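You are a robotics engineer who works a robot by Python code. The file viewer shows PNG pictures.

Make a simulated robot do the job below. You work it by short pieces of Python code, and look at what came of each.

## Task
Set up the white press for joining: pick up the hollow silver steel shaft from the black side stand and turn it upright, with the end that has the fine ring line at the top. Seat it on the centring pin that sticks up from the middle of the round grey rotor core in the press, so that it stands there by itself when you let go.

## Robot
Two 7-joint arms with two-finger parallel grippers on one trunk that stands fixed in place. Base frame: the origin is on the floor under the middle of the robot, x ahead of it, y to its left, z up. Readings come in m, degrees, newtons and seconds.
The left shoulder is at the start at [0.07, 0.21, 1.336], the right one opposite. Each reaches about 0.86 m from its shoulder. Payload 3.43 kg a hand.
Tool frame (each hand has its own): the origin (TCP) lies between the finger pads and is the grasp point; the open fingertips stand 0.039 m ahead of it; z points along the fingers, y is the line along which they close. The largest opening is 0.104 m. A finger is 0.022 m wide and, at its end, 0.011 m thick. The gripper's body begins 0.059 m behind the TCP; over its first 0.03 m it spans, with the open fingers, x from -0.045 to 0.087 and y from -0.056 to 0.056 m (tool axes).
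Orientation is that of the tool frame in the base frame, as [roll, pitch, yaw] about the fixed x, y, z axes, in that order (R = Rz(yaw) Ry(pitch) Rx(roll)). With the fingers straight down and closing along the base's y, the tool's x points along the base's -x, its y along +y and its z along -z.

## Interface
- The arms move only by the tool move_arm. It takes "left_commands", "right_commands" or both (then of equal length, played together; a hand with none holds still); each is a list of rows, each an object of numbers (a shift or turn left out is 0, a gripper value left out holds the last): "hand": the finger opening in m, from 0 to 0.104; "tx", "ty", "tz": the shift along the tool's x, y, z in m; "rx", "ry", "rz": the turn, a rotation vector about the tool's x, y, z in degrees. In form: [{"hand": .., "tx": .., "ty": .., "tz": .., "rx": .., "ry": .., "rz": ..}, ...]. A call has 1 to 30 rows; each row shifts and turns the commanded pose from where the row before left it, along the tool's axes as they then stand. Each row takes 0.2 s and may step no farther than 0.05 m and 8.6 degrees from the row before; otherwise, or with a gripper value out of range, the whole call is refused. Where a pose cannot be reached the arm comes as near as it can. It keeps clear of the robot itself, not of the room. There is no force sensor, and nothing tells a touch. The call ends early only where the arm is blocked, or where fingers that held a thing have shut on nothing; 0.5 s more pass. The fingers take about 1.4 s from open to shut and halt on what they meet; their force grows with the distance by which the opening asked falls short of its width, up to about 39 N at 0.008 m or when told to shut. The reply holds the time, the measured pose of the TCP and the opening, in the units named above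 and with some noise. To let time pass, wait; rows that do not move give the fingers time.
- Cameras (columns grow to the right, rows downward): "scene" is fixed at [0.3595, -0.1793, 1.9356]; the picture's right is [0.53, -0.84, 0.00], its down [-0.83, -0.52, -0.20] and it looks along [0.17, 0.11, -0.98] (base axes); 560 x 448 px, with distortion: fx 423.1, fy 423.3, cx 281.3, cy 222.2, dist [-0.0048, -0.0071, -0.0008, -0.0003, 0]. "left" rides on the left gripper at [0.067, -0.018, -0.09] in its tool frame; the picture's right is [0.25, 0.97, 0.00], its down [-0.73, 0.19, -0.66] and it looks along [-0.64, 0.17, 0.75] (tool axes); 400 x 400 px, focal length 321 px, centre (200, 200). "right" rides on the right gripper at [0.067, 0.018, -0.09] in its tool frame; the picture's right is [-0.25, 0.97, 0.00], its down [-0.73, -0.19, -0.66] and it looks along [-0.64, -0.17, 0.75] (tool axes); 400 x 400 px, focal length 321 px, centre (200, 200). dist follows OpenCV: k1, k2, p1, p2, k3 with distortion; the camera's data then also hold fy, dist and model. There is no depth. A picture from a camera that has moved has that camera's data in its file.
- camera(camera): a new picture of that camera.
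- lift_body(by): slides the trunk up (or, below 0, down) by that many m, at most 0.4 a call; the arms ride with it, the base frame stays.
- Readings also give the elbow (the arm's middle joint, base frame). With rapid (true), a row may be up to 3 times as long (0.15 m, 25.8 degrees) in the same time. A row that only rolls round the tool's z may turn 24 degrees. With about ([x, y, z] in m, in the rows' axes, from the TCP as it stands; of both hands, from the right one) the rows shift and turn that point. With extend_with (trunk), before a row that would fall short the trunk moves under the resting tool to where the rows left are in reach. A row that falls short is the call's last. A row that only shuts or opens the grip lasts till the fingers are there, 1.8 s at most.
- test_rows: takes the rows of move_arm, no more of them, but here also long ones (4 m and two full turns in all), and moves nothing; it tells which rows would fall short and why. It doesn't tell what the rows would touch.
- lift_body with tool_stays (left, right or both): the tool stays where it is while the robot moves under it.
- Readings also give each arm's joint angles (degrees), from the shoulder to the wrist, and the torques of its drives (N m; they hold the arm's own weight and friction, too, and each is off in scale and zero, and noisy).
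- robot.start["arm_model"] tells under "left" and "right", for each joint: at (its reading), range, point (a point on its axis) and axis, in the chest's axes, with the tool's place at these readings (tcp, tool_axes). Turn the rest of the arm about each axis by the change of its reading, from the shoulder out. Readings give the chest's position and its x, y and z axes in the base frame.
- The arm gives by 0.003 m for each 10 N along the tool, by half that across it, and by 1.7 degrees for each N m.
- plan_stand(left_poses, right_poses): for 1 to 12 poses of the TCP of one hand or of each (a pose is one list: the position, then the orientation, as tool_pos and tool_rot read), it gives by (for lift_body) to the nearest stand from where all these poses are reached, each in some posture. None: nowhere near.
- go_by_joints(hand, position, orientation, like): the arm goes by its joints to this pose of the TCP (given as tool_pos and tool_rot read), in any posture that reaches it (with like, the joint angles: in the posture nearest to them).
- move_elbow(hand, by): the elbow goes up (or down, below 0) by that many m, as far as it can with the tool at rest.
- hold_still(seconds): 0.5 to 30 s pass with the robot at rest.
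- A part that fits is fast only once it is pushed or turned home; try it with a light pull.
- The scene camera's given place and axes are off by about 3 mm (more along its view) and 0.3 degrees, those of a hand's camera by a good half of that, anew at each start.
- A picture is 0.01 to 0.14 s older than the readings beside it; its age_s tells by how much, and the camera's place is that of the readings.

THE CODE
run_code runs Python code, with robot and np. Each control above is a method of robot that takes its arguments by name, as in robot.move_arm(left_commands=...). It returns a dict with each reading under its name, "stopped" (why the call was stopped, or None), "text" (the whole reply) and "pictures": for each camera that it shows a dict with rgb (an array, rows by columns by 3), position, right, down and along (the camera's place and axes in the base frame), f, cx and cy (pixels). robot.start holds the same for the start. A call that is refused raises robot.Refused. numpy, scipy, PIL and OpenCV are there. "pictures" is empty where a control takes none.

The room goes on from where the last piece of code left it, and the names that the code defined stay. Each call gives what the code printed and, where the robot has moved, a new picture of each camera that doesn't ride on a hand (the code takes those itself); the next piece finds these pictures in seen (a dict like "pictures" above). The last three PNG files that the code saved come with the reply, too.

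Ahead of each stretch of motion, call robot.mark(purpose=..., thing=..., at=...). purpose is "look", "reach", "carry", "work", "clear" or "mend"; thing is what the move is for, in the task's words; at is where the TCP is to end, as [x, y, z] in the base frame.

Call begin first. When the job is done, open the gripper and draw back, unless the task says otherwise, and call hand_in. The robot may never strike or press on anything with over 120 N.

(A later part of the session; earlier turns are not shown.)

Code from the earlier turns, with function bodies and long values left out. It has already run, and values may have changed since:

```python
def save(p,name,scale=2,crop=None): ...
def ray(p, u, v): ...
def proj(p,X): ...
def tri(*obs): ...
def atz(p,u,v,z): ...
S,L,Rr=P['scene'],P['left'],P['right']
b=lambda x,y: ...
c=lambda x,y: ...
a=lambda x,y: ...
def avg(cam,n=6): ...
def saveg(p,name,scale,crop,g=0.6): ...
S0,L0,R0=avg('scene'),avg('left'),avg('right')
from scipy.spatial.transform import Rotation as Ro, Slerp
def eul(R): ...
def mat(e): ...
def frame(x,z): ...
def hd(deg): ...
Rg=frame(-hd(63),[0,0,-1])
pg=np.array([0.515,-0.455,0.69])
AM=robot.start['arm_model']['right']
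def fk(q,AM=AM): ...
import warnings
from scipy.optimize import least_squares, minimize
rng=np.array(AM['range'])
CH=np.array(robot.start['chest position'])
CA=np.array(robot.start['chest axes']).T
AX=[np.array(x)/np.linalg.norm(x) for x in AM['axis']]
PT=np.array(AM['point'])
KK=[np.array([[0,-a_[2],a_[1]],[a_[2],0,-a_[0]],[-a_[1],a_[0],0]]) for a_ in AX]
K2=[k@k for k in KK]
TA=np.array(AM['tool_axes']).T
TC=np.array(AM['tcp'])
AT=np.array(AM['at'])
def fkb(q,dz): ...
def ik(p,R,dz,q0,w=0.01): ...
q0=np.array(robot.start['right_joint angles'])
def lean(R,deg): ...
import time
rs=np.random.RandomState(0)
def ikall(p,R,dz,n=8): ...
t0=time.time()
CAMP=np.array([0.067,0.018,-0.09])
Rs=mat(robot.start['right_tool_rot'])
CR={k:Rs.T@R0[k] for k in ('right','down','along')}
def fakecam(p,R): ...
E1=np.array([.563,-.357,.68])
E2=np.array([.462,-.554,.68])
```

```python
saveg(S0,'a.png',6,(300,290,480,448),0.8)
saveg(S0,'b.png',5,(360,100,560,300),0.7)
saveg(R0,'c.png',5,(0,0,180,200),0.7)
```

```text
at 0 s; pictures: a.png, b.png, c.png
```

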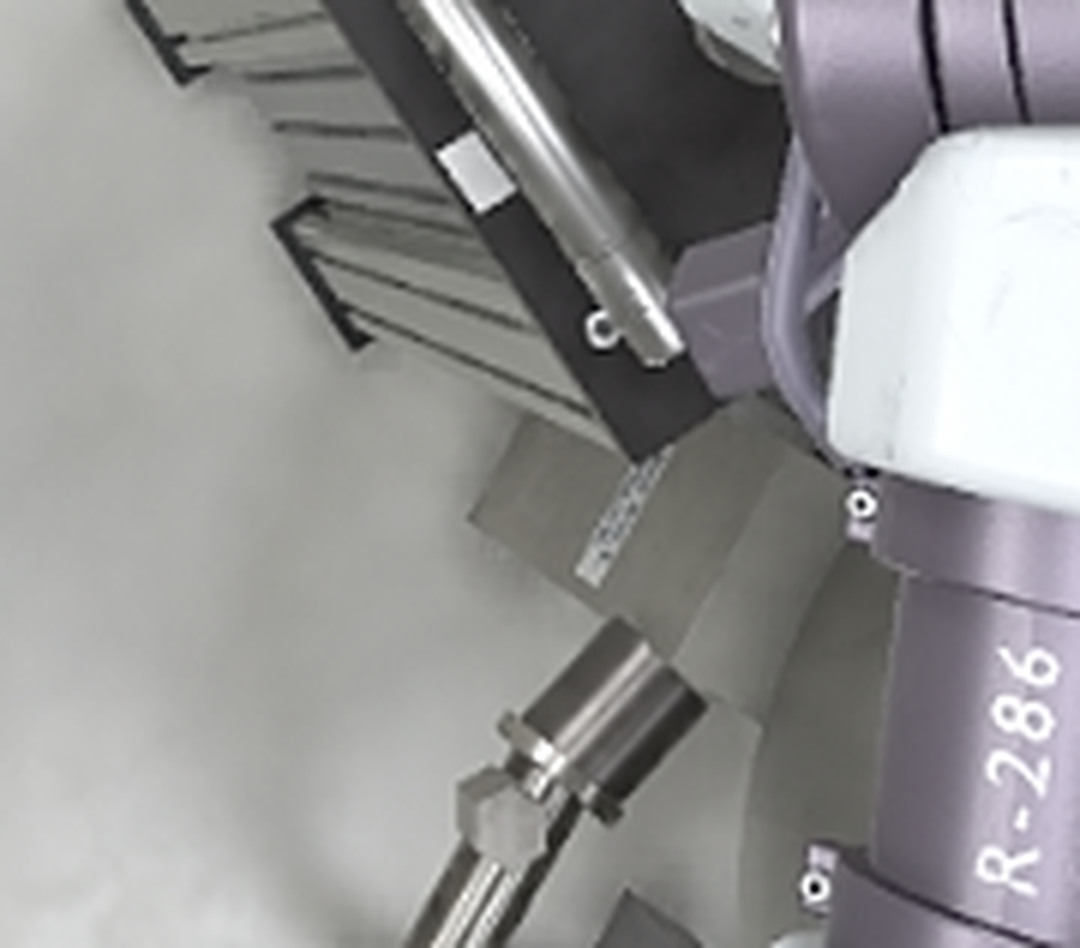

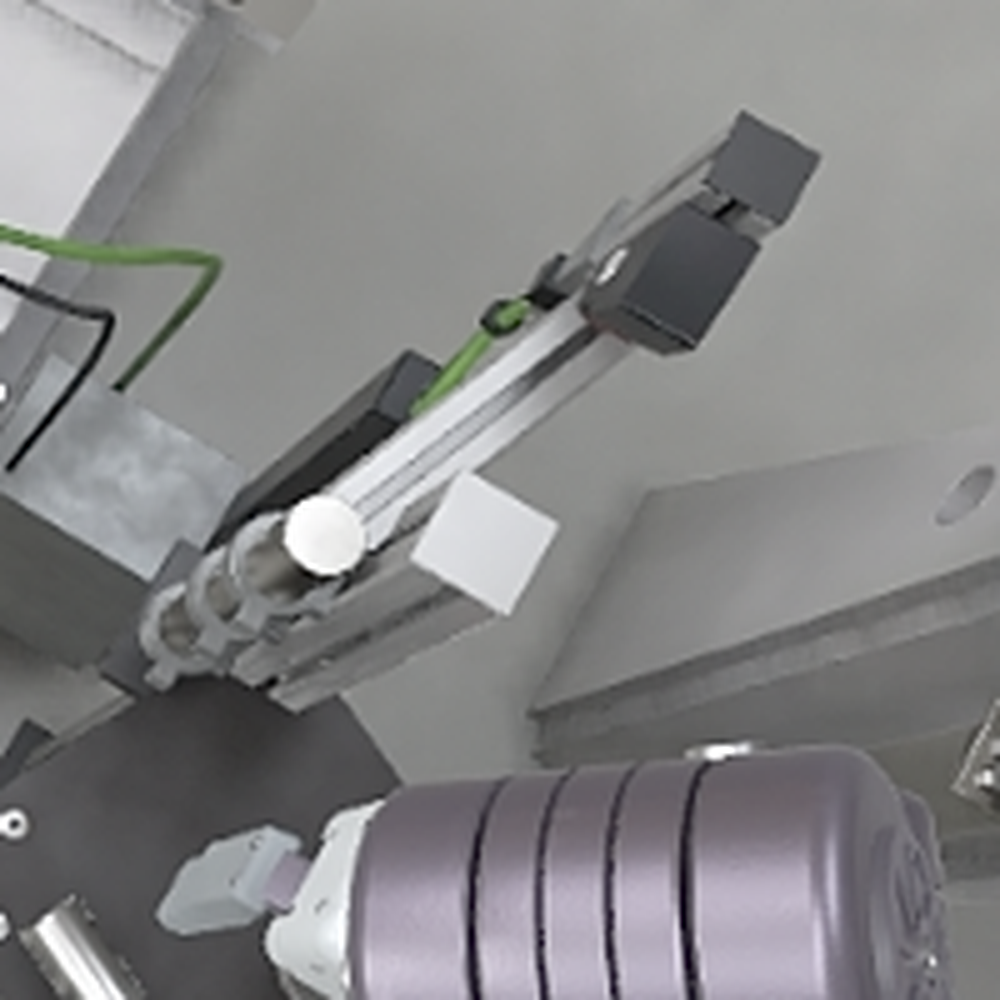

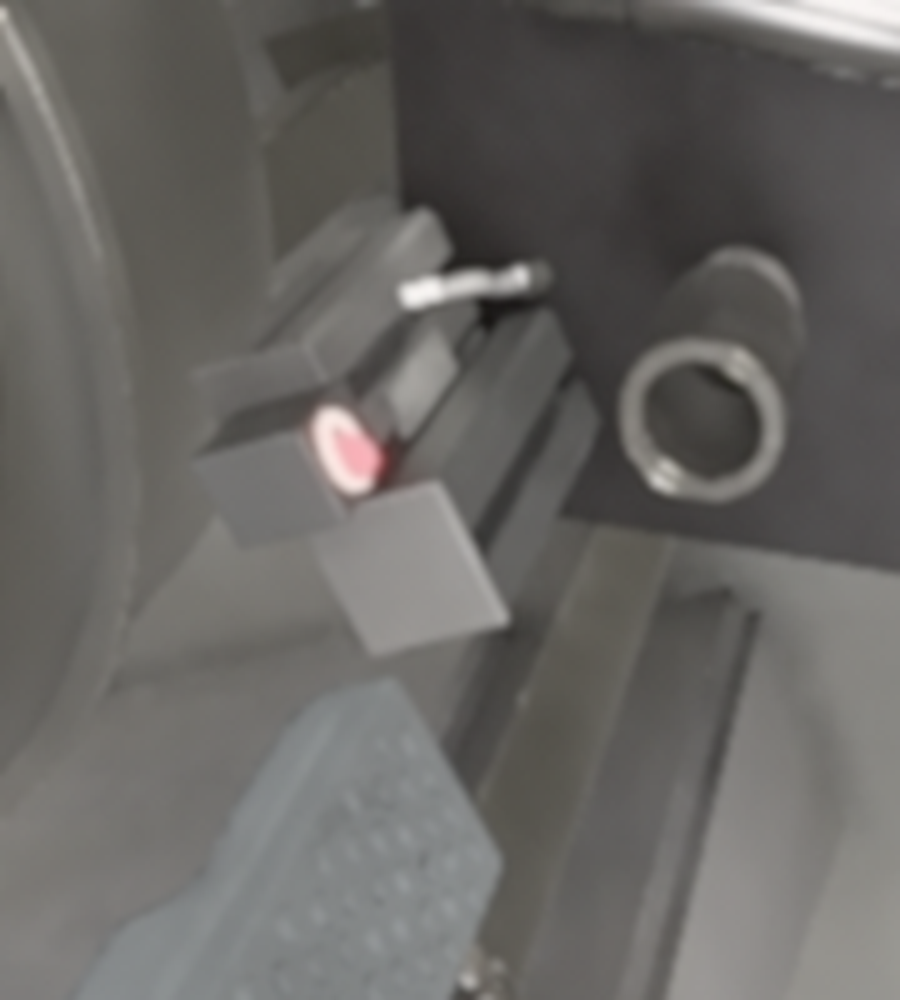

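```python
OB=[atz(S,408,400,z) for z in (0.3,0.7,1.0,1.15)]; print(np.array(OB))
for q in ([25,112,-15,90,-80,38,115],[30,110,-15,95,-82,35,120],[35,110,-20,95,-82,30,120],[60,110,-45,95,-82,32,115],[90,110,-75,95,-80,32,115],[90,100,-80,90,-80,22,110],[100,100,-85,95,-80,28,115],[120,90,-105,95,-80,28,115]):
    q=np.array(q,float); pp,RR,pts=fkb(q,0)
    print(q,pp,eul(RR).round(),RR[:,2],pts[3],proj(fakecam(pp,RR),OB+[E1,E2]).round().ravel())
```

```text
[[ 0.331 -0.743  0.3  ]
 [ 0.338 -0.605  0.7  ]
 [ 0.343 -0.502  1.   ]
 [ 0.346 -0.45   1.15 ]]
[ 25. 112. -15.  90. -80.  38. 115.] [ 0.348 -0.564  1.27 ] [156.  12. 154.] [ 0.343  0.277 -0.898] [ 0.043 -0.541  1.463] [ -43.  -34.    6.  -48.  108.  -79.  255. -122.  206.  -47.   94.   -8.]
[ 30. 110. -15.  95. -82.  35. 120.] [ 0.348 -0.546  1.269] [156.  12. 153.] [ 0.347  0.273 -0.898] [ 0.038 -0.545  1.45 ] [-47. -26.  -2. -37.  93. -61. 229. -94. 199. -41.  87.  -0.]
[ 35. 110. -20.  95. -82.  30. 120.] [ 0.342 -0.568  1.261] [160.  14. 150.] [ 0.367  0.193 -0.91 ] [ 0.029 -0.546  1.444] [ -23.  -54.   25.  -69.  130. -101.  291. -150.  230.  -79.  114.  -31.]
[ 60. 110. -45.  95. -82.  32. 115.] [ 0.308 -0.577  1.23 ] [153.  13. 148.] [ 0.412  0.285 -0.865] [-0.007 -0.55   1.406] [-47. -16.  15. -27. 146. -50. 332. -82. 211. -52. 103.   2.]
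[ 90. 110. -75.  95. -80.  32. 115.] [ 0.302 -0.567  1.178] [143.  11. 144.] [ 0.479  0.401 -0.781] [-0.024 -0.552  1.344] [-101.   44.  -28.   30.  127.   -1.  356.  -46.  171.  -24.   68.   44.]
[ 90. 100. -80.  90. -80.  22. 110.] [ 0.35  -0.573  1.135] [153.  12. 151.] [ 0.377  0.314 -0.871] [ 0.038 -0.564  1.342] [ -67.  -12.   -5.  -26.  161.  -65.  566. -158.  227.  -41.  101.   14.]
[100. 100. -85.  95. -80.  28. 115.] [ 0.364 -0.527  1.163] [144.  11. 153.] [ 0.412  0.441 -0.797] [ 0.038 -0.564  1.334] [-163.   20. -103.   10.   41.  -13.  303.  -55.  148.   -7.   22.   46.]
[ 120.   90. -105.   95.  -80.   28.  115.] [ 0.415 -0.477  1.172] [146.  12. 163.] [ 0.333  0.481 -0.811] [ 0.099 -0.564  1.344] [-243.  -23. -205.  -32. -106.  -56.  115. -111.  110.    8.  -43.   36.]
at 0 s; pictures: none, as the robot has not moved
```

```python
for pos,zd,yaw in (((.33,-.53,1.25),(0,0,-1),5),((.30,-.56,1.25),(-.05,0,-1),5),((.33,-.55,1.25),(-.1,0,-1),5),((.35,-.55,1.24),(-.15,0.1,-1),5),((.30,-.58,1.24),(0,0.1,-1),5)):
    pos=np.array(pos); R=frame(-hd(yaw),zd)
    for s in ([30,115,-15,85,-75,35,115],[110,80,-110,90,-80,20,110],[-30,140,30,90,-80,40,120]):
        q,e,m=ik(pos,R,0,np.array(s,float)); print(pos,zd,q.round(),round(e,3),round(m),fkb(q,0)[2][3])
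    print('    ',proj(fakecam(pos,R),OB+[E1,E2]).round().ravel())
```

```text
[ 0.33 -0.53  1.25] (0, 0, -1) [  0. 132. -13. 106. -65.  37. 104.] 0.0 15 [ 0.098 -0.477  1.569]
[ 0.33 -0.53  1.25] (0, 0, -1) [  0. 132. -13. 106. -65.  37. 104.] 0.0 15 [ 0.098 -0.477  1.569]
[ 0.33 -0.53  1.25] (0, 0, -1) [  0. 132. -13. 106. -65.  37. 104.] 0.0 15 [ 0.098 -0.477  1.569]
     [121. -26. 156.  -9. 231.  28. 336.  81. 299.  91. 199.  58.]
[ 0.3  -0.56  1.25] (-0.05, 0, -1) [  2. 133. -20. 103. -65.  39.  97.] 0.0 14 [ 0.091 -0.475  1.573]
[ 0.3  -0.56  1.25] (-0.05, 0, -1) [  2. 133. -20. 103. -65.  39.  97.] 0.0 14 [ 0.091 -0.475  1.573]
[ 0.3  -0.56  1.25] (-0.05, 0, -1) [  2. 133. -20. 103. -65.  39.  97.] 0.0 14 [ 0.091 -0.474  1.573]
     [140.   5. 181.  26. 264.  68. 380. 127. 314. 117. 218.  86.]
[ 0.33 -0.55  1.25] (-0.1, 0, -1) [ -8. 135. -13.  98. -66.  42.  98.] 0.0 12 [ 0.132 -0.467  1.574]
[ 0.33 -0.55  1.25] (-0.1, 0, -1) [ -8. 135. -13.  98. -66.  42.  98.] 0.0 12 [ 0.132 -0.467  1.574]
[ 0.33 -0.55  1.25] (-0.1, 0, -1) [ -8. 135. -13.  98. -66.  42.  98.] 0.0 12 [ 0.132 -0.467  1.574]
     [138.  12. 175.  25. 253.  52. 370.  93. 311. 119. 213.  87.]
[ 0.35 -0.55  1.24] (-0.15, 0.1, -1) [-17. 135. -11.  89. -65.  50.  93.] 0.0 12 [ 0.172 -0.463  1.564]
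[ 0.35 -0.55  1.24] (-0.15, 0.1, -1) [ 146.   66. -147.   86.  -84.   25.   96.] 0.51 0 [ 0.178 -0.528  1.453]
[ 0.35 -0.55  1.24] (-0.15, 0.1, -1) [-17. 135. -11.  89. -65.  50.  93.] 0.0 12 [ 0.172 -0.463  1.564]
     [107.  30. 145.  36. 229.  49. 357.  69. 284. 127. 186.  98.]
[ 0.3  -0.58  1.24] (0, 0.1, -1) [  2. 131. -25.  96. -62.  44.  91.] 0.0 16 [ 0.089 -0.486  1.559]
[ 0.3  -0.58  1.24] (0, 0.1, -1) [  2. 131. -25.  96. -62.  44.  91.] 0.0 16 [ 0.089 -0.486  1.559]
[ 0.3  -0.58  1.24] (0, 0.1, -1) [  2. 131. -25.  96. -62.  44.  91.] 0.0 16 [ 0.089 -0.486  1.559]
     [107.  -8. 158.  14. 260.  57. 395. 114. 295. 103. 199.  75.]
at 0 s; pictures: none, as the robot has not moved
```

```python
def show(r):
    print({k:(np.round(r[k],4).tolist() if k!='stopped' else r[k]) for k in ('stopped','t','right_tool_pos','right_tool_rot','right_gripper_width','right_joint angles','right_joint torques','right_elbow','left_tool_pos','chest position') if k in r})
pos=np.array([.31,-.55,1.26]); R=frame(-hd(5),(-.05,0,-1))
robot.mark(purpose='reach',thing='hollow silver steel shaft',at=pos.tolist())
r=robot.go_by_joints(hand='right',position=pos.tolist(),orientation=eul(R).tolist(),like=[0,133,-17,103,-66,39,99]); show(r)
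S1,R1=avg('scene',4),avg('right',4)
saveg(R1,'c.png',3,None,0.8)
```

```text
{'stopped': None, 't': 2.8, 'right_tool_pos': [0.3106, -0.5495, 1.2592], 'right_tool_rot': [179.6, -3.0, -174.9], 'right_gripper_width': 0.104, 'right_joint angles': [2.0, 133.4, -16.6, 103.6, -68.3, 39.6, 97.9], 'right_joint torques': [7.18, 11.81, 3.66, -2.66, -0.17, 0.17, -0.12], 'right_elbow': [0.0931, -0.4735, 1.576], 'left_tool_pos': [0.5139, 0.0353, 1.3021], 'chest position': [0.005, -0.0019, 1.3359]}
at 3 s; pictures: scene, c.png
```

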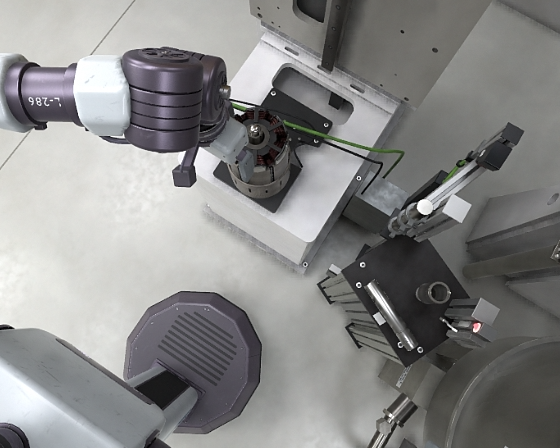

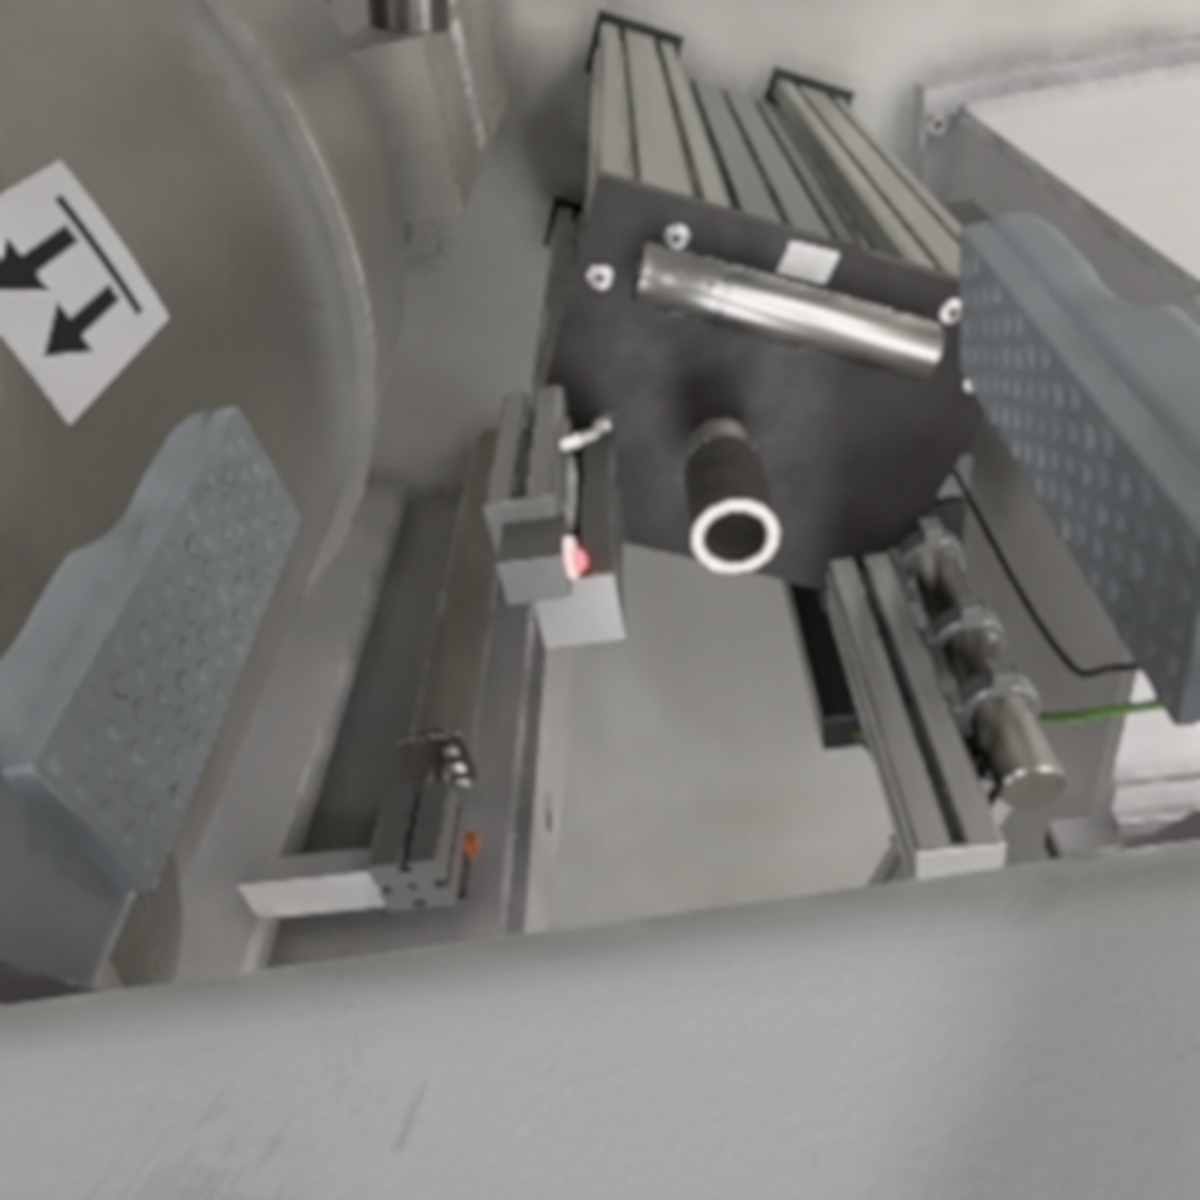

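```python
r1=lambda x,y:(R1,x/3,y/3)
np.set_printoptions(precision=4)
print('rod',tri(r1(410,30),(S,410,400)))
print('tube',tri(r1(736,536),(R0,140.7,84)))
print('post',tri(r1(580,610),(R0,82.5,113.5)))
print('red',tri(r1(576,556),(R0,69.5,90)))
print('screw1',tri(r1(970,386),(R0,238.2,24.7)))
print('screw2',tri(r1(953,311),a(190,240)))
print('screw3',tri(r1(677,236),a(523,718)))
print('label',tri(r1(808,261),a(353,508)))
print('rodtop',tri(r1(1034,787),(R0,250.5,165)))
print('lever',tri(r1(607,423),(R0,108,55)))
saveg(R1,'a.png',8,(190,55,330,145),0.8)
saveg(S1,'b.png',10,(345,265,445,365),0.7)
```

```text
rod (array([ 0.3415, -0.7244,  0.3837]), [0.006347439409159995, 0.006347439409159755])
tube (array([ 0.6152, -0.5111,  0.8285]), [0.0008942133235704618, 0.0008942133235702218])
post (array([ 0.6231, -0.6155,  0.8747]), [0.0014919672136757276, 0.0014919672136757538])
red (array([ 0.5764, -0.6101,  0.8835]), [2.2924666189355043e-05, 2.2924666189426282e-05])
screw1 (array([ 0.5989, -0.3228,  0.6986]), [0.0035795946685430874, 0.0035795946685433476])
screw2 (array([ 0.5418, -0.336 ,  0.6898]), [0.004156727888000285, 0.004156727888000388])
screw3 (array([ 0.4595, -0.5222,  0.6866]), [0.004021061466154948, 0.004021061466154848])
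label (array([ 0.4912, -0.435 ,  0.6851]), [0.004360514829806874, 0.004360514829806764])
rodtop (array([ 0.7468, -0.3502,  0.9532]), [0.0001720510141982755, 0.0001720510141982036])
lever (array([ 0.5853, -0.5911,  0.6997]), [0.0027585311015591433, 0.002758531101559214])
at 3 s; pictures: a.png, b.png
```

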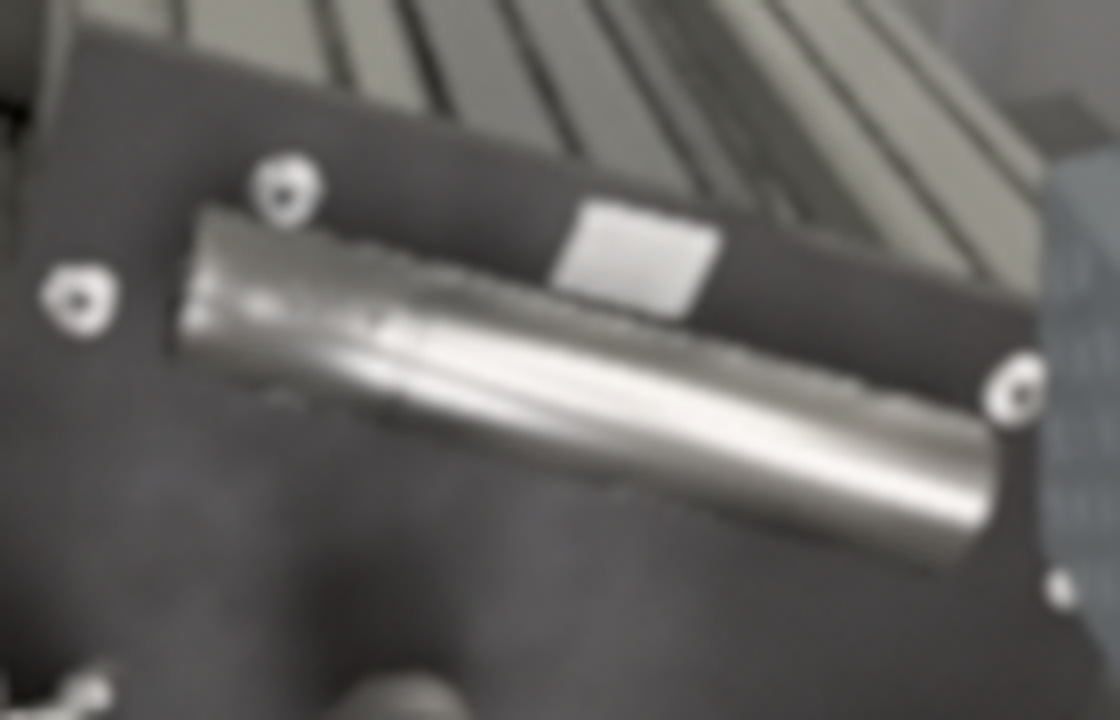

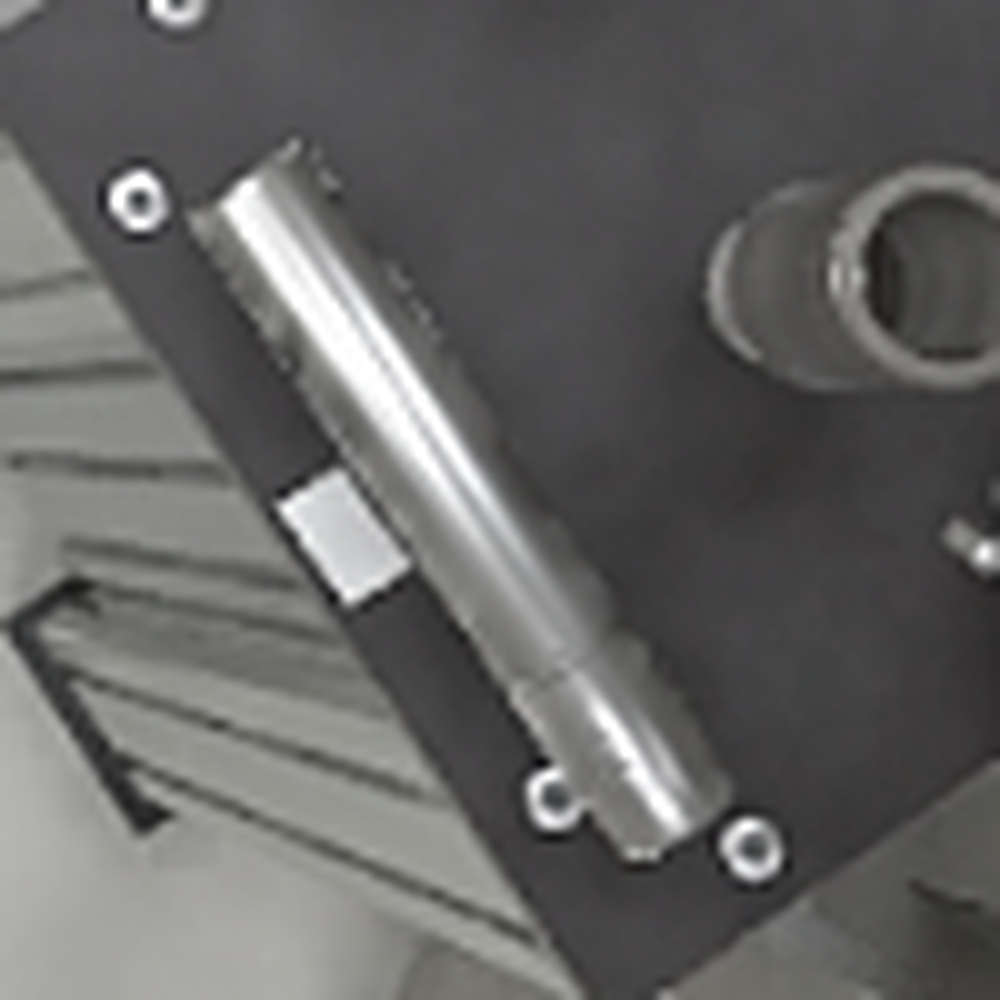

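```python
E1=atz(R1,190+972/8,55+495/8,0.712); E2=atz(R1,190+192/8,55+285/8,0.712)
print(E1,E2,np.linalg.norm(E1-E2),np.degrees(np.arctan2(*(E1-E2)[[1,0]])))
print(atz(S1,345+24.5,265+17.8,.712),atz(S1,345+68.5,265+83,.712))
qn=np.array(r['right_joint angles'])
for pos,yaw in (((.45,-.46,1.06),15),((.46,-.48,1.06),25),((.46,-.50,1.06),35),((.46,-.50,1.02),35)):
    pos=np.array(pos); R=frame(-hd(yaw),[0,0,-1])
    print(pos,yaw,proj(fakecam(pos,R),[E1,E2]).round().ravel(),proj(fakecam(pos-[0,0,.12],R),[E1,E2]).round().ravel())
    q,e,m=ik(pos,R,0,np.array([85,55,-100,80,-65,20,90.])); print(q.round(),e,m)
    for s in np.linspace(0,1,6):
        pp,RR,pts=fkb(qn+(q-qn)*s,0); print('   ',pp,RR[:,2],pts[3])
for dz in (-.08,-.1,-.12,-.15):
    print(dz,ik((E1+E2)/2,frame(-hd(64),[0,0,-1]),dz,np.array([60,40,-97,40,-55,7,30.])))
```

```text
[ 0.5627 -0.356   0.712 ] [ 0.4742 -0.5509  0.712 ] 0.21409548957209282 65.57034351390887
[ 0.5571 -0.3537  0.712 ] [ 0.4664 -0.5477  0.712 ]
[ 0.45 -0.46  1.06] 15 [273.  93. 125.  22.] [292. 137. 102.  52.]
[ 114.   64. -127.   95.  -74.    9.  104.] 9.158511478523839e-05 10.196378516182847
    [ 0.3058 -0.5463  1.262 ] [-0.0481  0.0025 -0.9989] [ 0.0906 -0.4727  1.575 ]
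    [ 0.2558 -0.5792  1.1791] [ 0.0585  0.167  -0.9843] [ 0.0258 -0.5269  1.4909]
    [ 0.2659 -0.5481  1.0817] [ 0.0844  0.3237 -0.9424] [ 0.0282 -0.5576  1.3958]
    [ 0.319  -0.4893  1.0207] [ 0.0327  0.3877 -0.9212] [ 0.0879 -0.5646  1.3336]
    [ 0.3854 -0.4489  1.0121] [-0.0276  0.2849 -0.9582] [ 0.1716 -0.5503  1.3315]
    [ 0.45 -0.46  1.06] [ 0.0001  0.     -1.    ] [ 0.2376 -0.5184  1.3913]
[ 0.46 -0.48  1.06] 25 [272. 100. 138.   0.] [290. 144. 118.  26.]
[ 113.   64. -127.   89.  -74.   10.   89.] 9.360022173146824e-05 10.237391815494476
    [ 0.3058 -0.5463  1.262 ] [-0.0481  0.0025 -0.9989] [ 0.0906 -0.4727  1.575 ]
    [ 0.2571 -0.5838  1.18  ] [ 0.066   0.1674 -0.9837] [ 0.0266 -0.5273  1.4903]
    [ 0.2674 -0.5575  1.0812] [ 0.0954  0.3234 -0.9415] [ 0.0298 -0.558   1.3949]
    [ 0.3218 -0.5027  1.0176] [ 0.0433  0.3887 -0.9204] [ 0.0903 -0.5645  1.3324]
    [ 0.3913 -0.4658  1.0082] [-0.0211  0.2871 -0.9577] [ 0.1749 -0.5492  1.3302]
    [ 0.46 -0.48  1.06] [ 0.0001  0.     -1.    ] [ 0.242  -0.5162  1.39  ]
[ 0.46 -0.5   1.06] 35 [267. 115. 154.  -5.] [283. 161. 139.  18.]
[ 113.   64. -128.   85.  -74.   11.   74.] 9.89987223225544e-05 9.894554716400222
    [ 0.3058 -0.5463  1.262 ] [-0.0481  0.0025 -0.9989] [ 0.0906 -0.4727  1.575 ]
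    [ 0.257  -0.5877  1.1819] [ 0.0709  0.1635 -0.984 ] [ 0.0264 -0.5269  1.4909]
    [ 0.2658 -0.5662  1.0827] [ 0.1033  0.3165 -0.943 ] [ 0.0287 -0.5577  1.396 ]
    [ 0.3196 -0.5159  1.0171] [ 0.0528  0.3825 -0.9225] [ 0.0881 -0.5646  1.3332]
    [ 0.3901 -0.4828  1.0066] [-0.0138  0.2841 -0.9587] [ 0.1718 -0.5502  1.3298]
    [ 0.46 -0.5   1.06] [ 0.0001  0.     -1.    ] [ 0.239  -0.5182  1.388 ]
[ 0.46 -0.5   1.02] 35 [272. 128. 150.   1.] [290. 182. 132.  30.]
[ 103.   65. -122.   83.  -71.    8.   73.] 7.560206167555348e-05 12.795113125619636
    [ 0.3058 -0.5463  1.262 ] [-0.0481  0.0025 -0.9989] [ 0.0906 -0.4727  1.575 ]
    [ 0.2608 -0.5911  1.1816] [ 0.0663  0.1452 -0.9872] [ 0.0316 -0.5264  1.4933]
    [ 0.2663 -0.5764  1.0806] [ 0.0982  0.28   -0.955 ] [ 0.0324 -0.5573  1.4006]
    [ 0.3151 -0.5304  1.0068] [ 0.0546  0.3413 -0.9384] [ 0.0868 -0.5647  1.3339]
    [ 0.3843 -0.4941  0.9832] [-0.0079  0.2575 -0.9663] [ 0.1687 -0.5507  1.3189]
    [ 0.46 -0.5   1.02] [ 0.0001  0.     -1.    ] [ 0.2437 -0.5188  1.3616]
-0.08 (array([ 60.7913,  36.4226, -97.753 ,  32.0479, -56.4429,   7.7466,  25.6099]), np.float64(3.0138601077710515e-05), np.float64(27.557094151369128))
-0.1 (array([ 63.2595,  40.3489, -97.9862,  40.4416, -57.9338,   5.253 ,  29.068 ]), np.float64(1.8040673049553095e-05), np.float64(26.066216994150565))
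-0.12 (array([  66.315 ,   43.2415, -100.0482,   46.9863,  -58.9148,    4.5814,   32.5781]), np.float64(1.8959160331078074e-05), np.float64(25.085158657179647))
-0.15 (array([  71.2541,   46.5017, -103.3698,   54.5828,  -60.4584,    4.4759,   36.8098]), np.float64(2.2777027997292956e-05), np.float64(23.54156121838139))
at 3 s; pictures: none, as the robot has not moved
```

```python
pos=np.array([.46,-.48,1.02]); R=frame(-hd(25),(0,0,-1))
robot.mark(purpose='reach',thing='hollow silver steel shaft',at=[.46,-.48,.92])
r=robot.go_by_joints(hand='right',position=pos.tolist(),orientation=eul(R).tolist(),like=[103,65,-122,87,-71,8,87]); show(r)
R2=avg('right',3)
if r['stopped'] is None:
    r=robot.lift_body(by=-0.10); show(r)
R3,L3=avg('right',5),avg('left',5)
saveg(R3,'a.png',3,None,0.8); saveg(L3,'b.png',3,None,0.8)
```

```text
{'stopped': None, 't': 6.7, 'right_tool_pos': [0.46, -0.4801, 1.0192], 'right_tool_rot': [179.8, -0.1, -155.2], 'right_gripper_width': 0.104, 'right_joint angles': [104.0, 64.9, -120.8, 88.9, -72.0, 6.2, 88.5], 'right_joint torques': [14.36, -1.76, 5.03, -0.49, 0.02, 0.07, -0.11], 'right_elbow': [0.243, -0.52, 1.3647], 'left_tool_pos': [0.514, 0.0349, 1.3023], 'chest position': [0.0051, -0.0028, 1.335]}
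{'stopped': None, 't': 8.6, 'right_tool_pos': [0.4583, -0.4794, 0.9201], 'right_tool_rot': [179.8, 0.0, -155.2], 'right_gripper_width': 0.104, 'right_joint angles': [104.0, 64.9, -120.9, 89.0, -71.9, 6.2, 88.5], 'right_joint torques': [14.2, -1.38, 4.82, -0.25, -0.02, 0.19, -0.11], 'right_elbow': [0.2439, -0.5195, 1.2621], 'left_tool_pos': [0.5129, 0.0345, 1.2007], 'chest position': [0.004, -0.0021, 1.2362]}
at 9 s; pictures: scene, a.png, b.png
```

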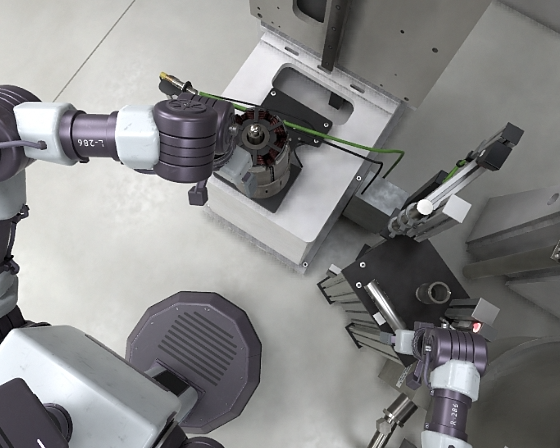

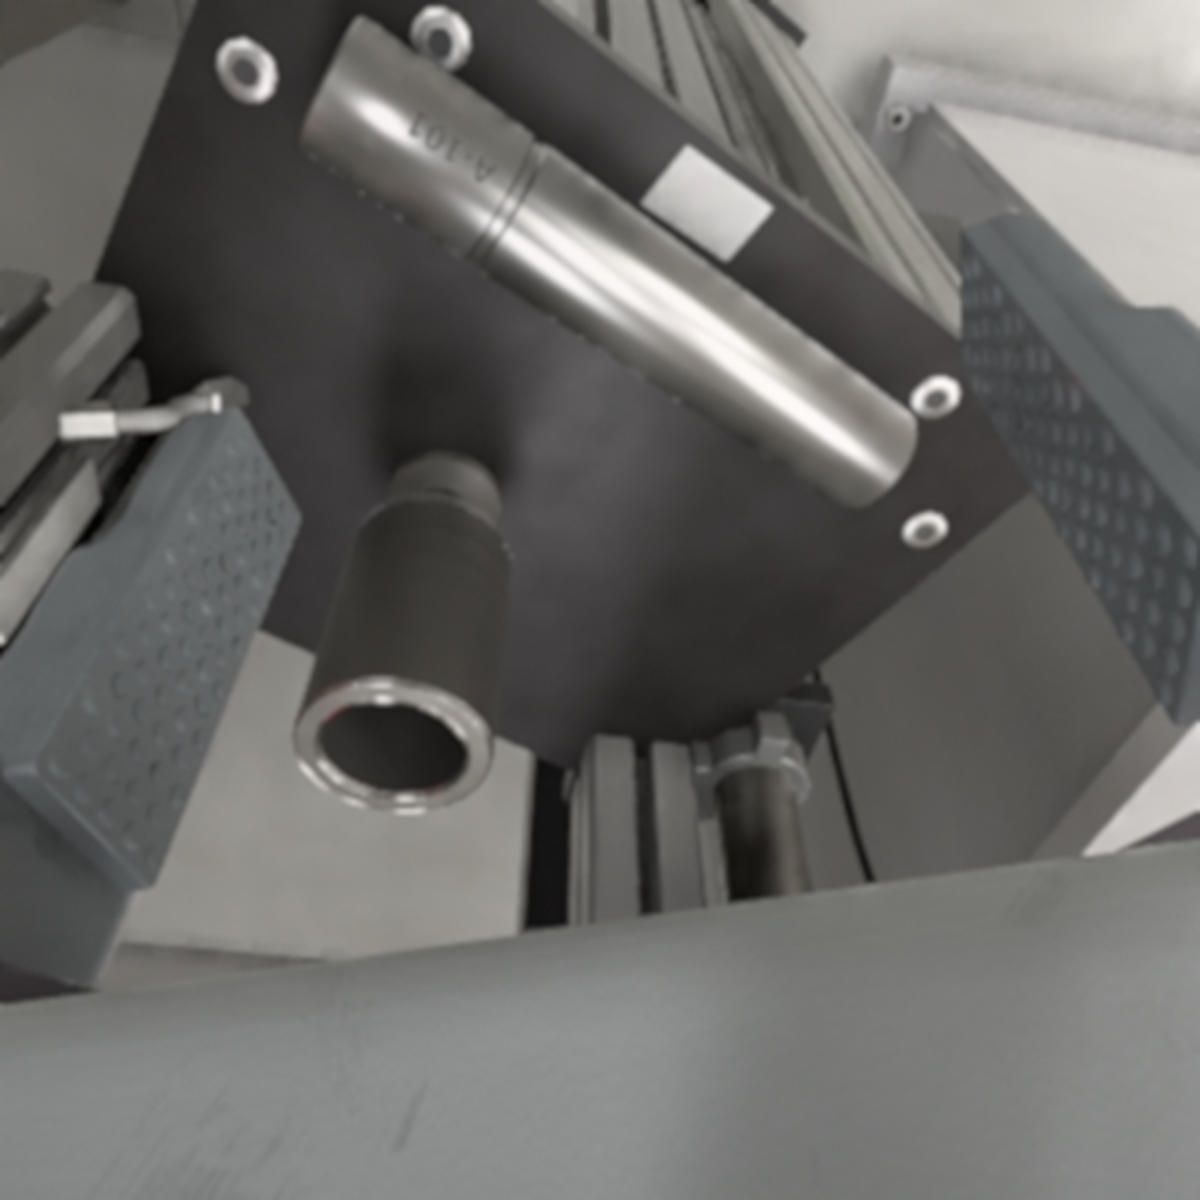

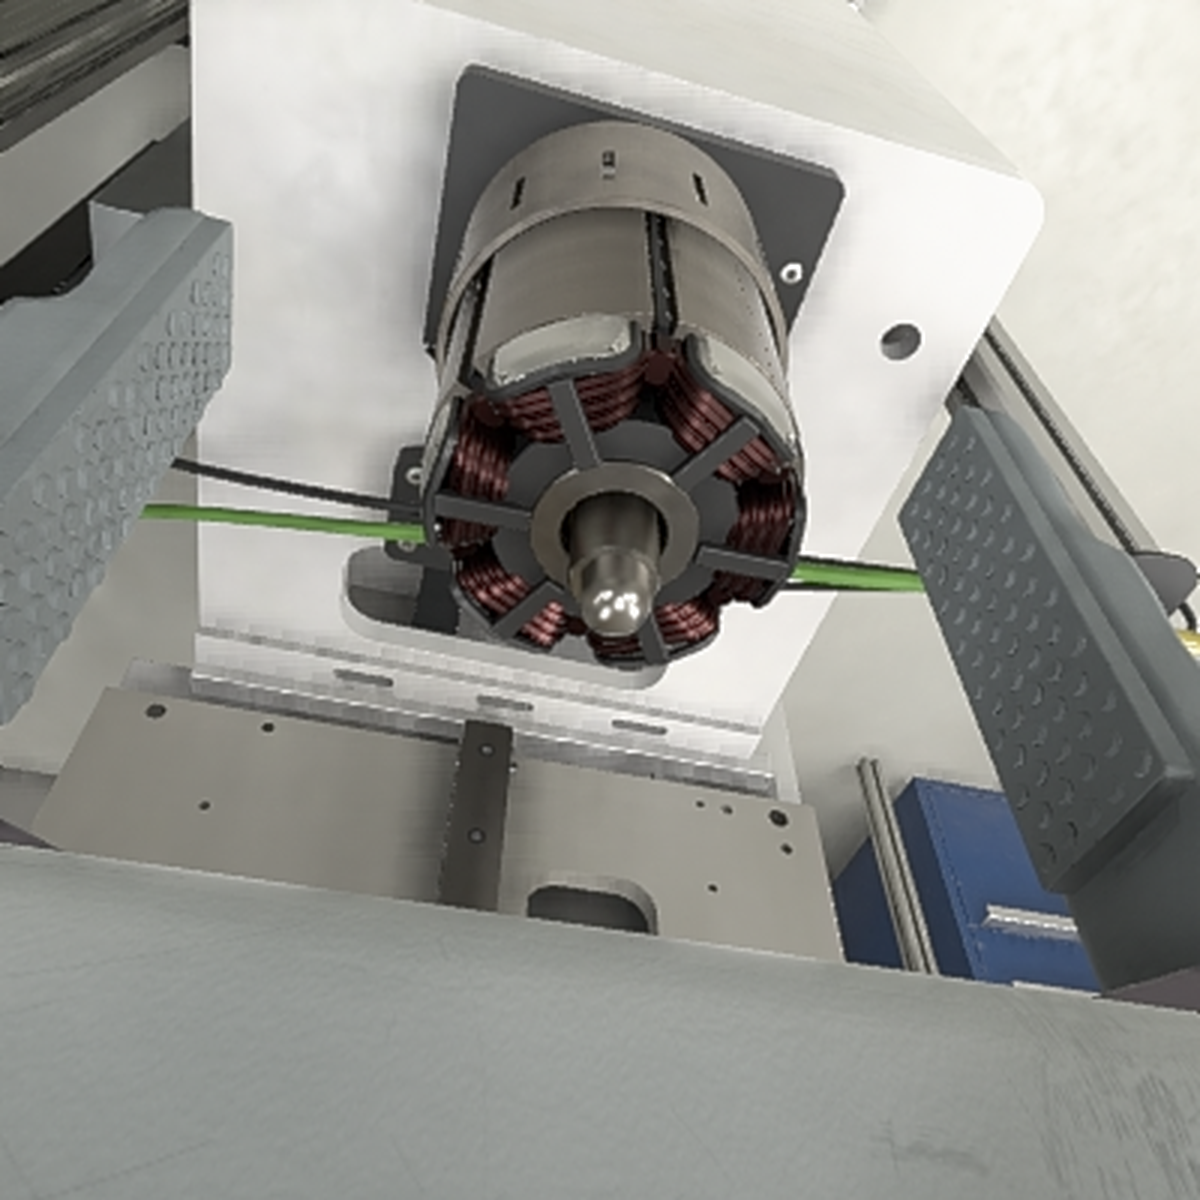

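```python
def blob(p,X,rad):
    u,v=proj(p,X)[0]; g=np.asarray(p['rgb']).mean(2)
    for _ in range(4):
        yy,xx=np.mgrid[:g.shape[0],:g.shape[1]]+0.5
        m=((xx-u)**2+(yy-v)**2<rad**2)&(g>125)
        from scipy.ndimage import binary_fill_holes
        m=binary_fill_holes(m); u,v=xx[m].mean(),yy[m].mean()
    return u,v
r3=lambda x,y:(R3,x/3,y/3); r18=lambda x,y:(R1,190+x/8,55+y/8)
print(tri(r3(246,70),r18(79,298)),tri(r3(441,39),r18(285,190)),tri(r3(936,397),r18(1019,390)),tri(r3(925,529),(R0,238.2,24.7)),sep='\n')
print(tri(r3(690,143),r18(590,197)),tri(r3(775,209),r18(724,232)),tri(r3(728,263),r18(681,322)),sep='\n')
saveg(R3,'a.png',5,(90,0,320,190),0.6)
saveg(R2,'b.png',6,(110,0,300,150),0.6)
saveg(L3,'c.png',12,(165,145,245,225),0.7)
```

```text
(array([ 0.4759, -0.5799,  0.702 ]), [0.0003410864525276937, 0.00034108645252785215])
(array([ 0.4573, -0.5251,  0.7042]), [1.6905208027302095e-05, 1.690520802730733e-05])
(array([ 0.5399, -0.3423,  0.7015]), [0.00032825488111088726, 0.0003282548811111369])
(array([ 0.5971, -0.3208,  0.6987]), [0.0008904948475752362, 0.0008904948475752605])
(array([ 0.4714, -0.4504,  0.704 ]), [0.00029707027045497496, 0.0002970702704548302])
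(array([ 0.4892, -0.4164,  0.693 ]), [0.0005018580016055232, 0.0005018580016056093])
(array([ 0.4964, -0.4337,  0.7283]), [0.0007998716579919782, 0.0007998716579920617])
at 9 s; pictures: a.png, b.png, c.png
```

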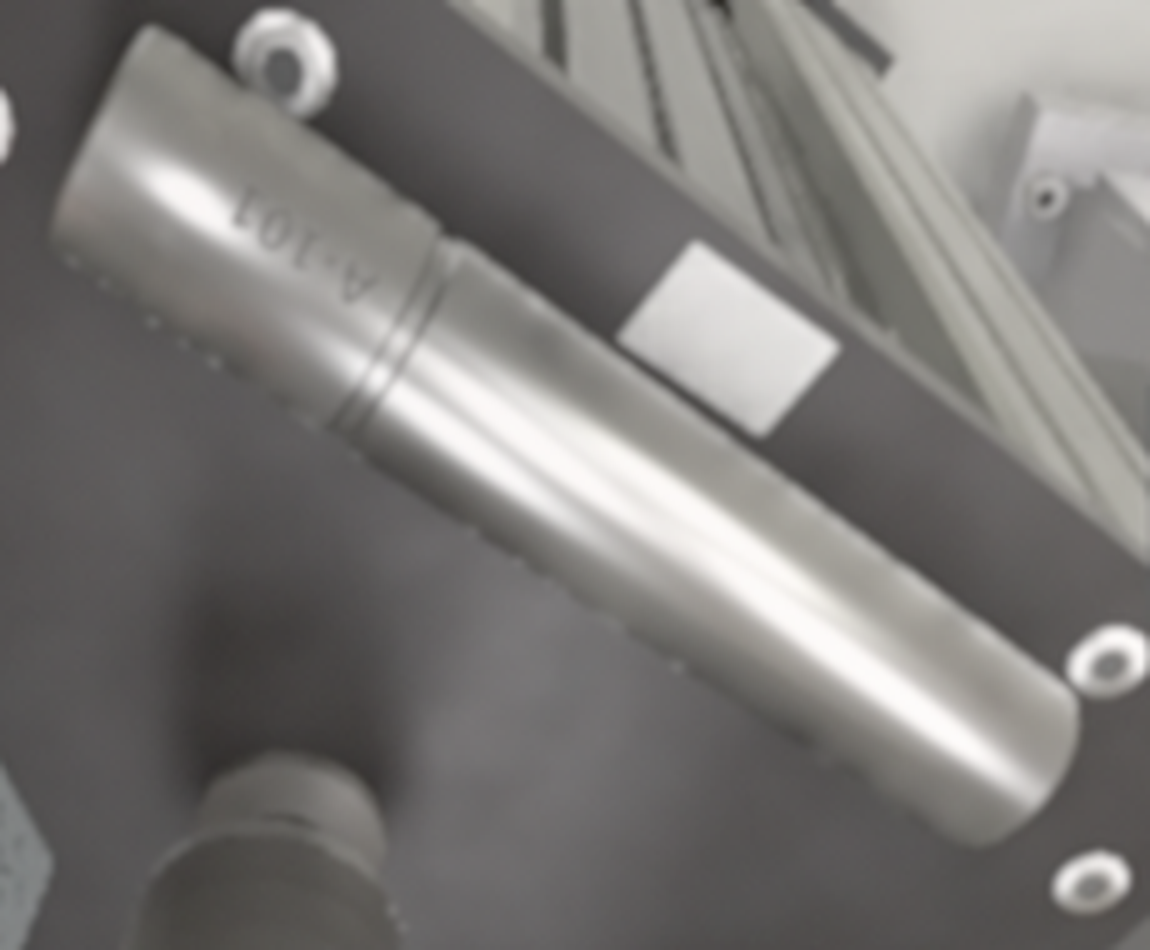

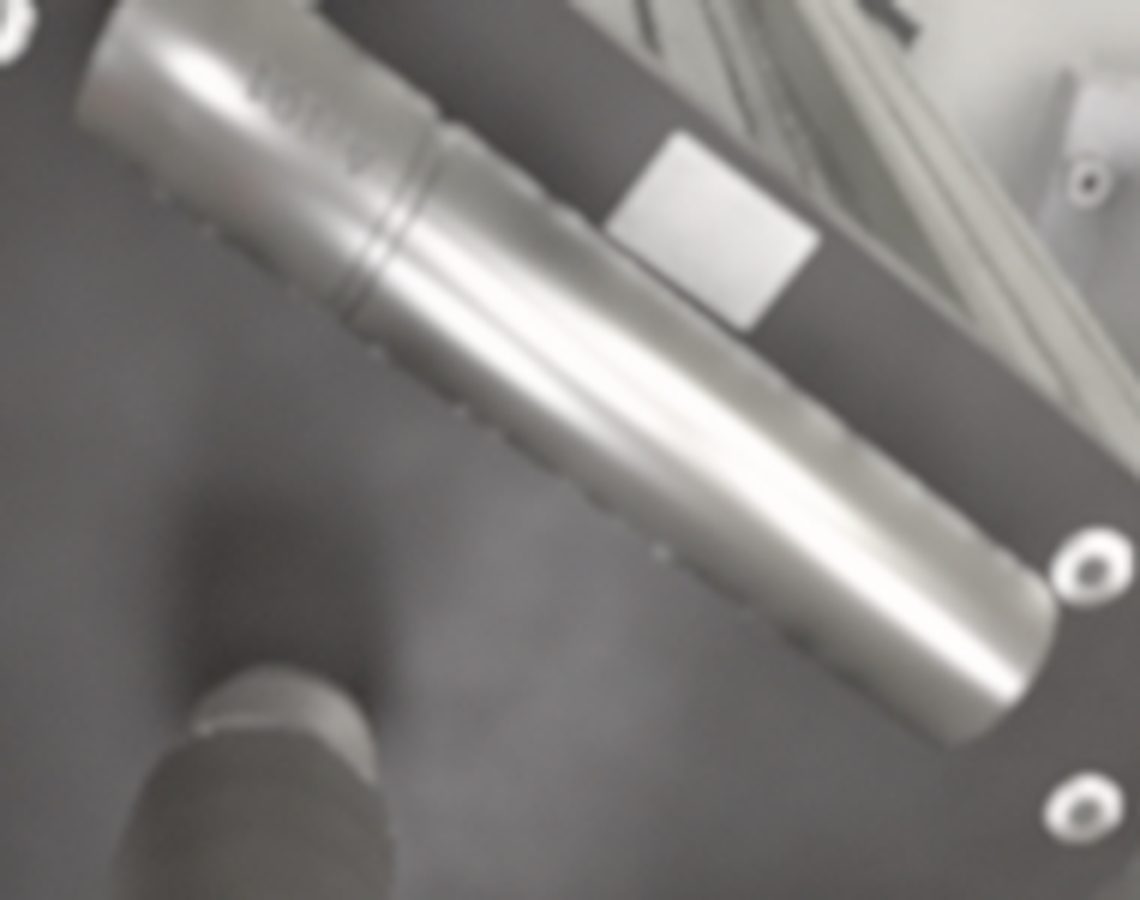

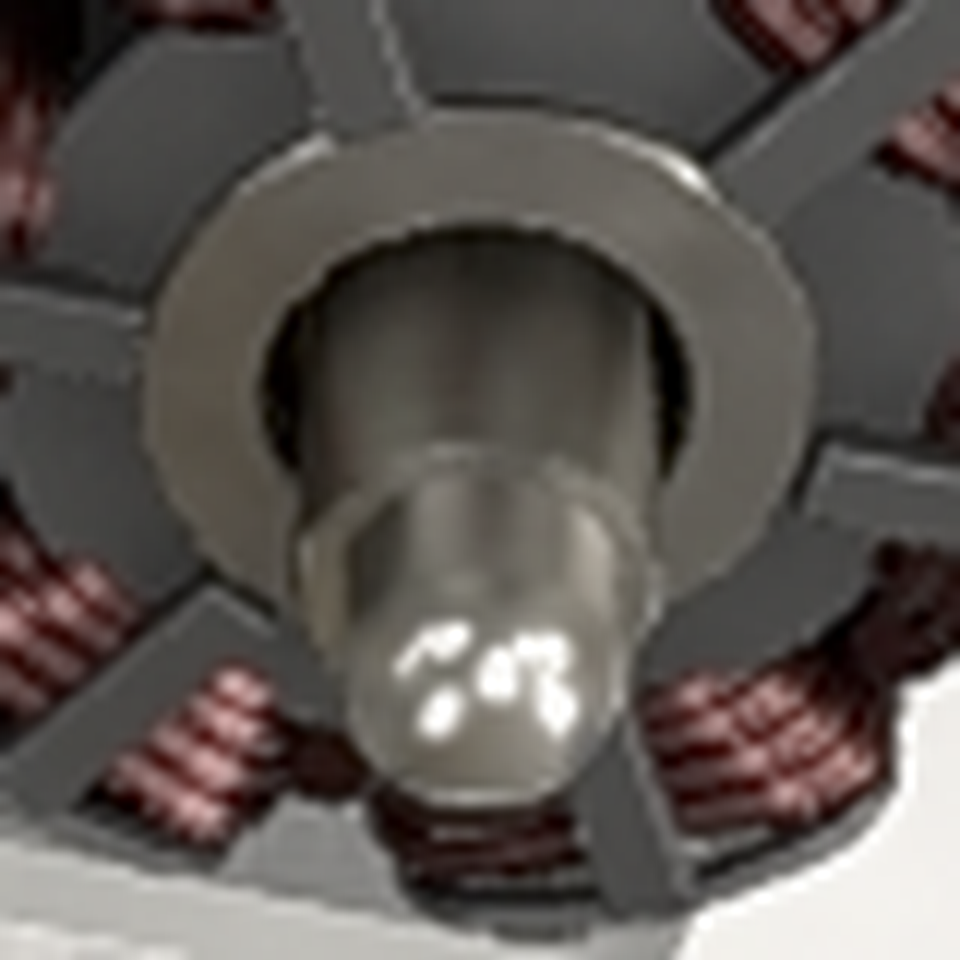

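```python
A3=lambda x,y:(R3,90+x/5,y/5); A2=lambda x,y:(R2,110+x/6,y/6)
sil=[A3(165,28),A3(350,157),A3(600,345),A3(850,523),A3(1040,665),A3(75,265),A3(215,365),A3(470,528),A3(678,670),A3(950,833),
     A2(400,75),A2(590,228),A2(850,425),A2(1020,562),A2(160,195),A2(460,408),A2(660,555),A2(930,738),
     r18(400,248),r18(760,352),r18(940,405),r18(280,400),r18(620,490),r18(900,565)]
rays=[ray(*s) for s in sil]
def res(x):
    c0=np.array([x[0],-0.45,x[1]]); d=hd(x[2]); out=[]
    for o,v in rays:
        n=np.cross(v,d); n/=np.linalg.norm(n); out.append((abs((c0-o)@n)-x[3])/np.linalg.norm(c0-o)*321)
    out.append((x[1]-x[3]-0.700)/0.003)
    return out
s=least_squares(res,[.517,.72,65,.019]); print(s.x,np.round(s.fun,1))
C0=np.array([s.x[0],-.45,s.x[1]]); D=hd(s.x[2]); rad=s.x[3]; YAW=s.x[2]
def oncyl(o,v):
    w=o-C0; wp=w-D*(w@D); vp=v-D*(v@D); A=vp@vp; B=wp@vp; C=wp@wp-rad**2
    t=(-B-np.sqrt(B*B-A*C))/A; return (o+t*v-C0)@D
print('top end',[oncyl(*ray(*p)) for p in (A3(92,125),A3(120,70),A2(98,50))])
print('ring',[oncyl(*ray(*p)) for p in (A3(407,335),A2(402,215))])
print('bottom end',[oncyl(*ray(*p)) for p in (A3(1062,775),A3(1035,812),A2(1038,675))])
# hub and pin
CL=lambda x,y:(L3,165+x/12,145+y/12)
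print('hub',tri(CL(479,385),c(449,750)),tri(CL(479,385),b(402,372)))
print('dome',tri(CL(488,672),c(452,858)),tri(CL(488,672),b(393,308)))
print('screw',tri((L3,791/3,272/3),c(763,367)), tri((L3,900.5/3,341.5/3),(L,580/2,186/2)))
```

```text
[ 0.5155  0.7231 65.275   0.0199] [-0.8 -0.1 -0.9 -0.4 -1.  -0.6  0.7  0.3  1.5 -0.8  1.6  0.9  1.2  0.5 -1.  -0.8 -0.  -0.9  0.2 -0.1 -0.4  0.9  0.7  0.7  1.1]
top end [np.float64(-0.11214560443281672), np.float64(-0.11224212757155666), np.float64(-0.11063299366390188)]
ring [np.float64(-0.05713543847667404), np.float64(-0.05556203002010178)]
bottom end [np.float64(0.09421178189691296), np.float64(0.09470816611121631), np.float64(0.09823628497581875)]
hub (array([0.6708, 0.0817, 0.9822]), [4.521494755435576e-05, 4.521494755443783e-05]) (array([0.6638, 0.0832, 0.994 ]), [0.0038720854207427258, 0.003872085420742664])
dome (array([0.6785, 0.0842, 1.0169]), [0.00010202771732794078, 0.00010202771732796412]) (array([0.6663, 0.0845, 1.033 ]), [0.004119511410265379, 0.004119511410265398])
screw (array([0.6468, 0.1909, 0.712 ]), [0.00030086118045463797, 0.00030086118045461423]) (array([0.6727, 0.2775, 0.7108]), [0.00048729464434065287, 0.0004872946443407715])
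at 9 s; pictures: none, as the robot has not moved
```

```python
def state(n=3):
    rs_=[robot.camera(camera='right') for _ in range(n)]
    if 'right_tool_pos' not in rs_[0]: return np.array(r['right_tool_pos']),mat(r['right_tool_rot'])
    return np.mean([x['right_tool_pos'] for x in rs_],0),Ro.from_euler('xyz',[x['right_tool_rot'] for x in rs_],degrees=True).mean().as_matrix()
def torows(p,R,poses,hands=None):
    rows=[]
    for i,(pp,RR) in enumerate(poses):
        t=R.T@(pp-p); w=Ro.from_matrix(R.T@RR).as_rotvec(degrees=True)
        row=dict(zip(('tx','ty','tz','rx','ry','rz'),map(float,np.r_[t,w])))
        if hands is not None and hands[i] is not None: row['hand']=float(hands[i])
        rows.append(row); p,R=pp,RR
    return rows
def line(p,R,p1,R1_,n,ease=True):
    w=Ro.from_matrix(R.T@R1_).as_rotvec(); out=[]
    for i in range(1,n+1):
        s=i/n; s=(1-np.cos(np.pi*s))/2 if ease else s
        out.append((p+(p1-p)*s,R@Ro.from_rotvec(w*s).as_matrix()))
    return out
print(robot.camera(camera='right').keys())
G=C0+D*(-0.008); Rg=frame(-D,[0,0,-1])
p,R=state(); tgt=np.array([G[0],G[1],0.80])
rows=torows(p,R,line(p,R,tgt,Rg,9),[0.075]*9)
t=robot.test_rows(right_commands=rows+[{'tz':0.055}]); print(t['text'])
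```

```text
dict_keys(['stopped', 'text', 'taken', 'pictures'])
every row is in reach
at 9 s; pictures: scene
```

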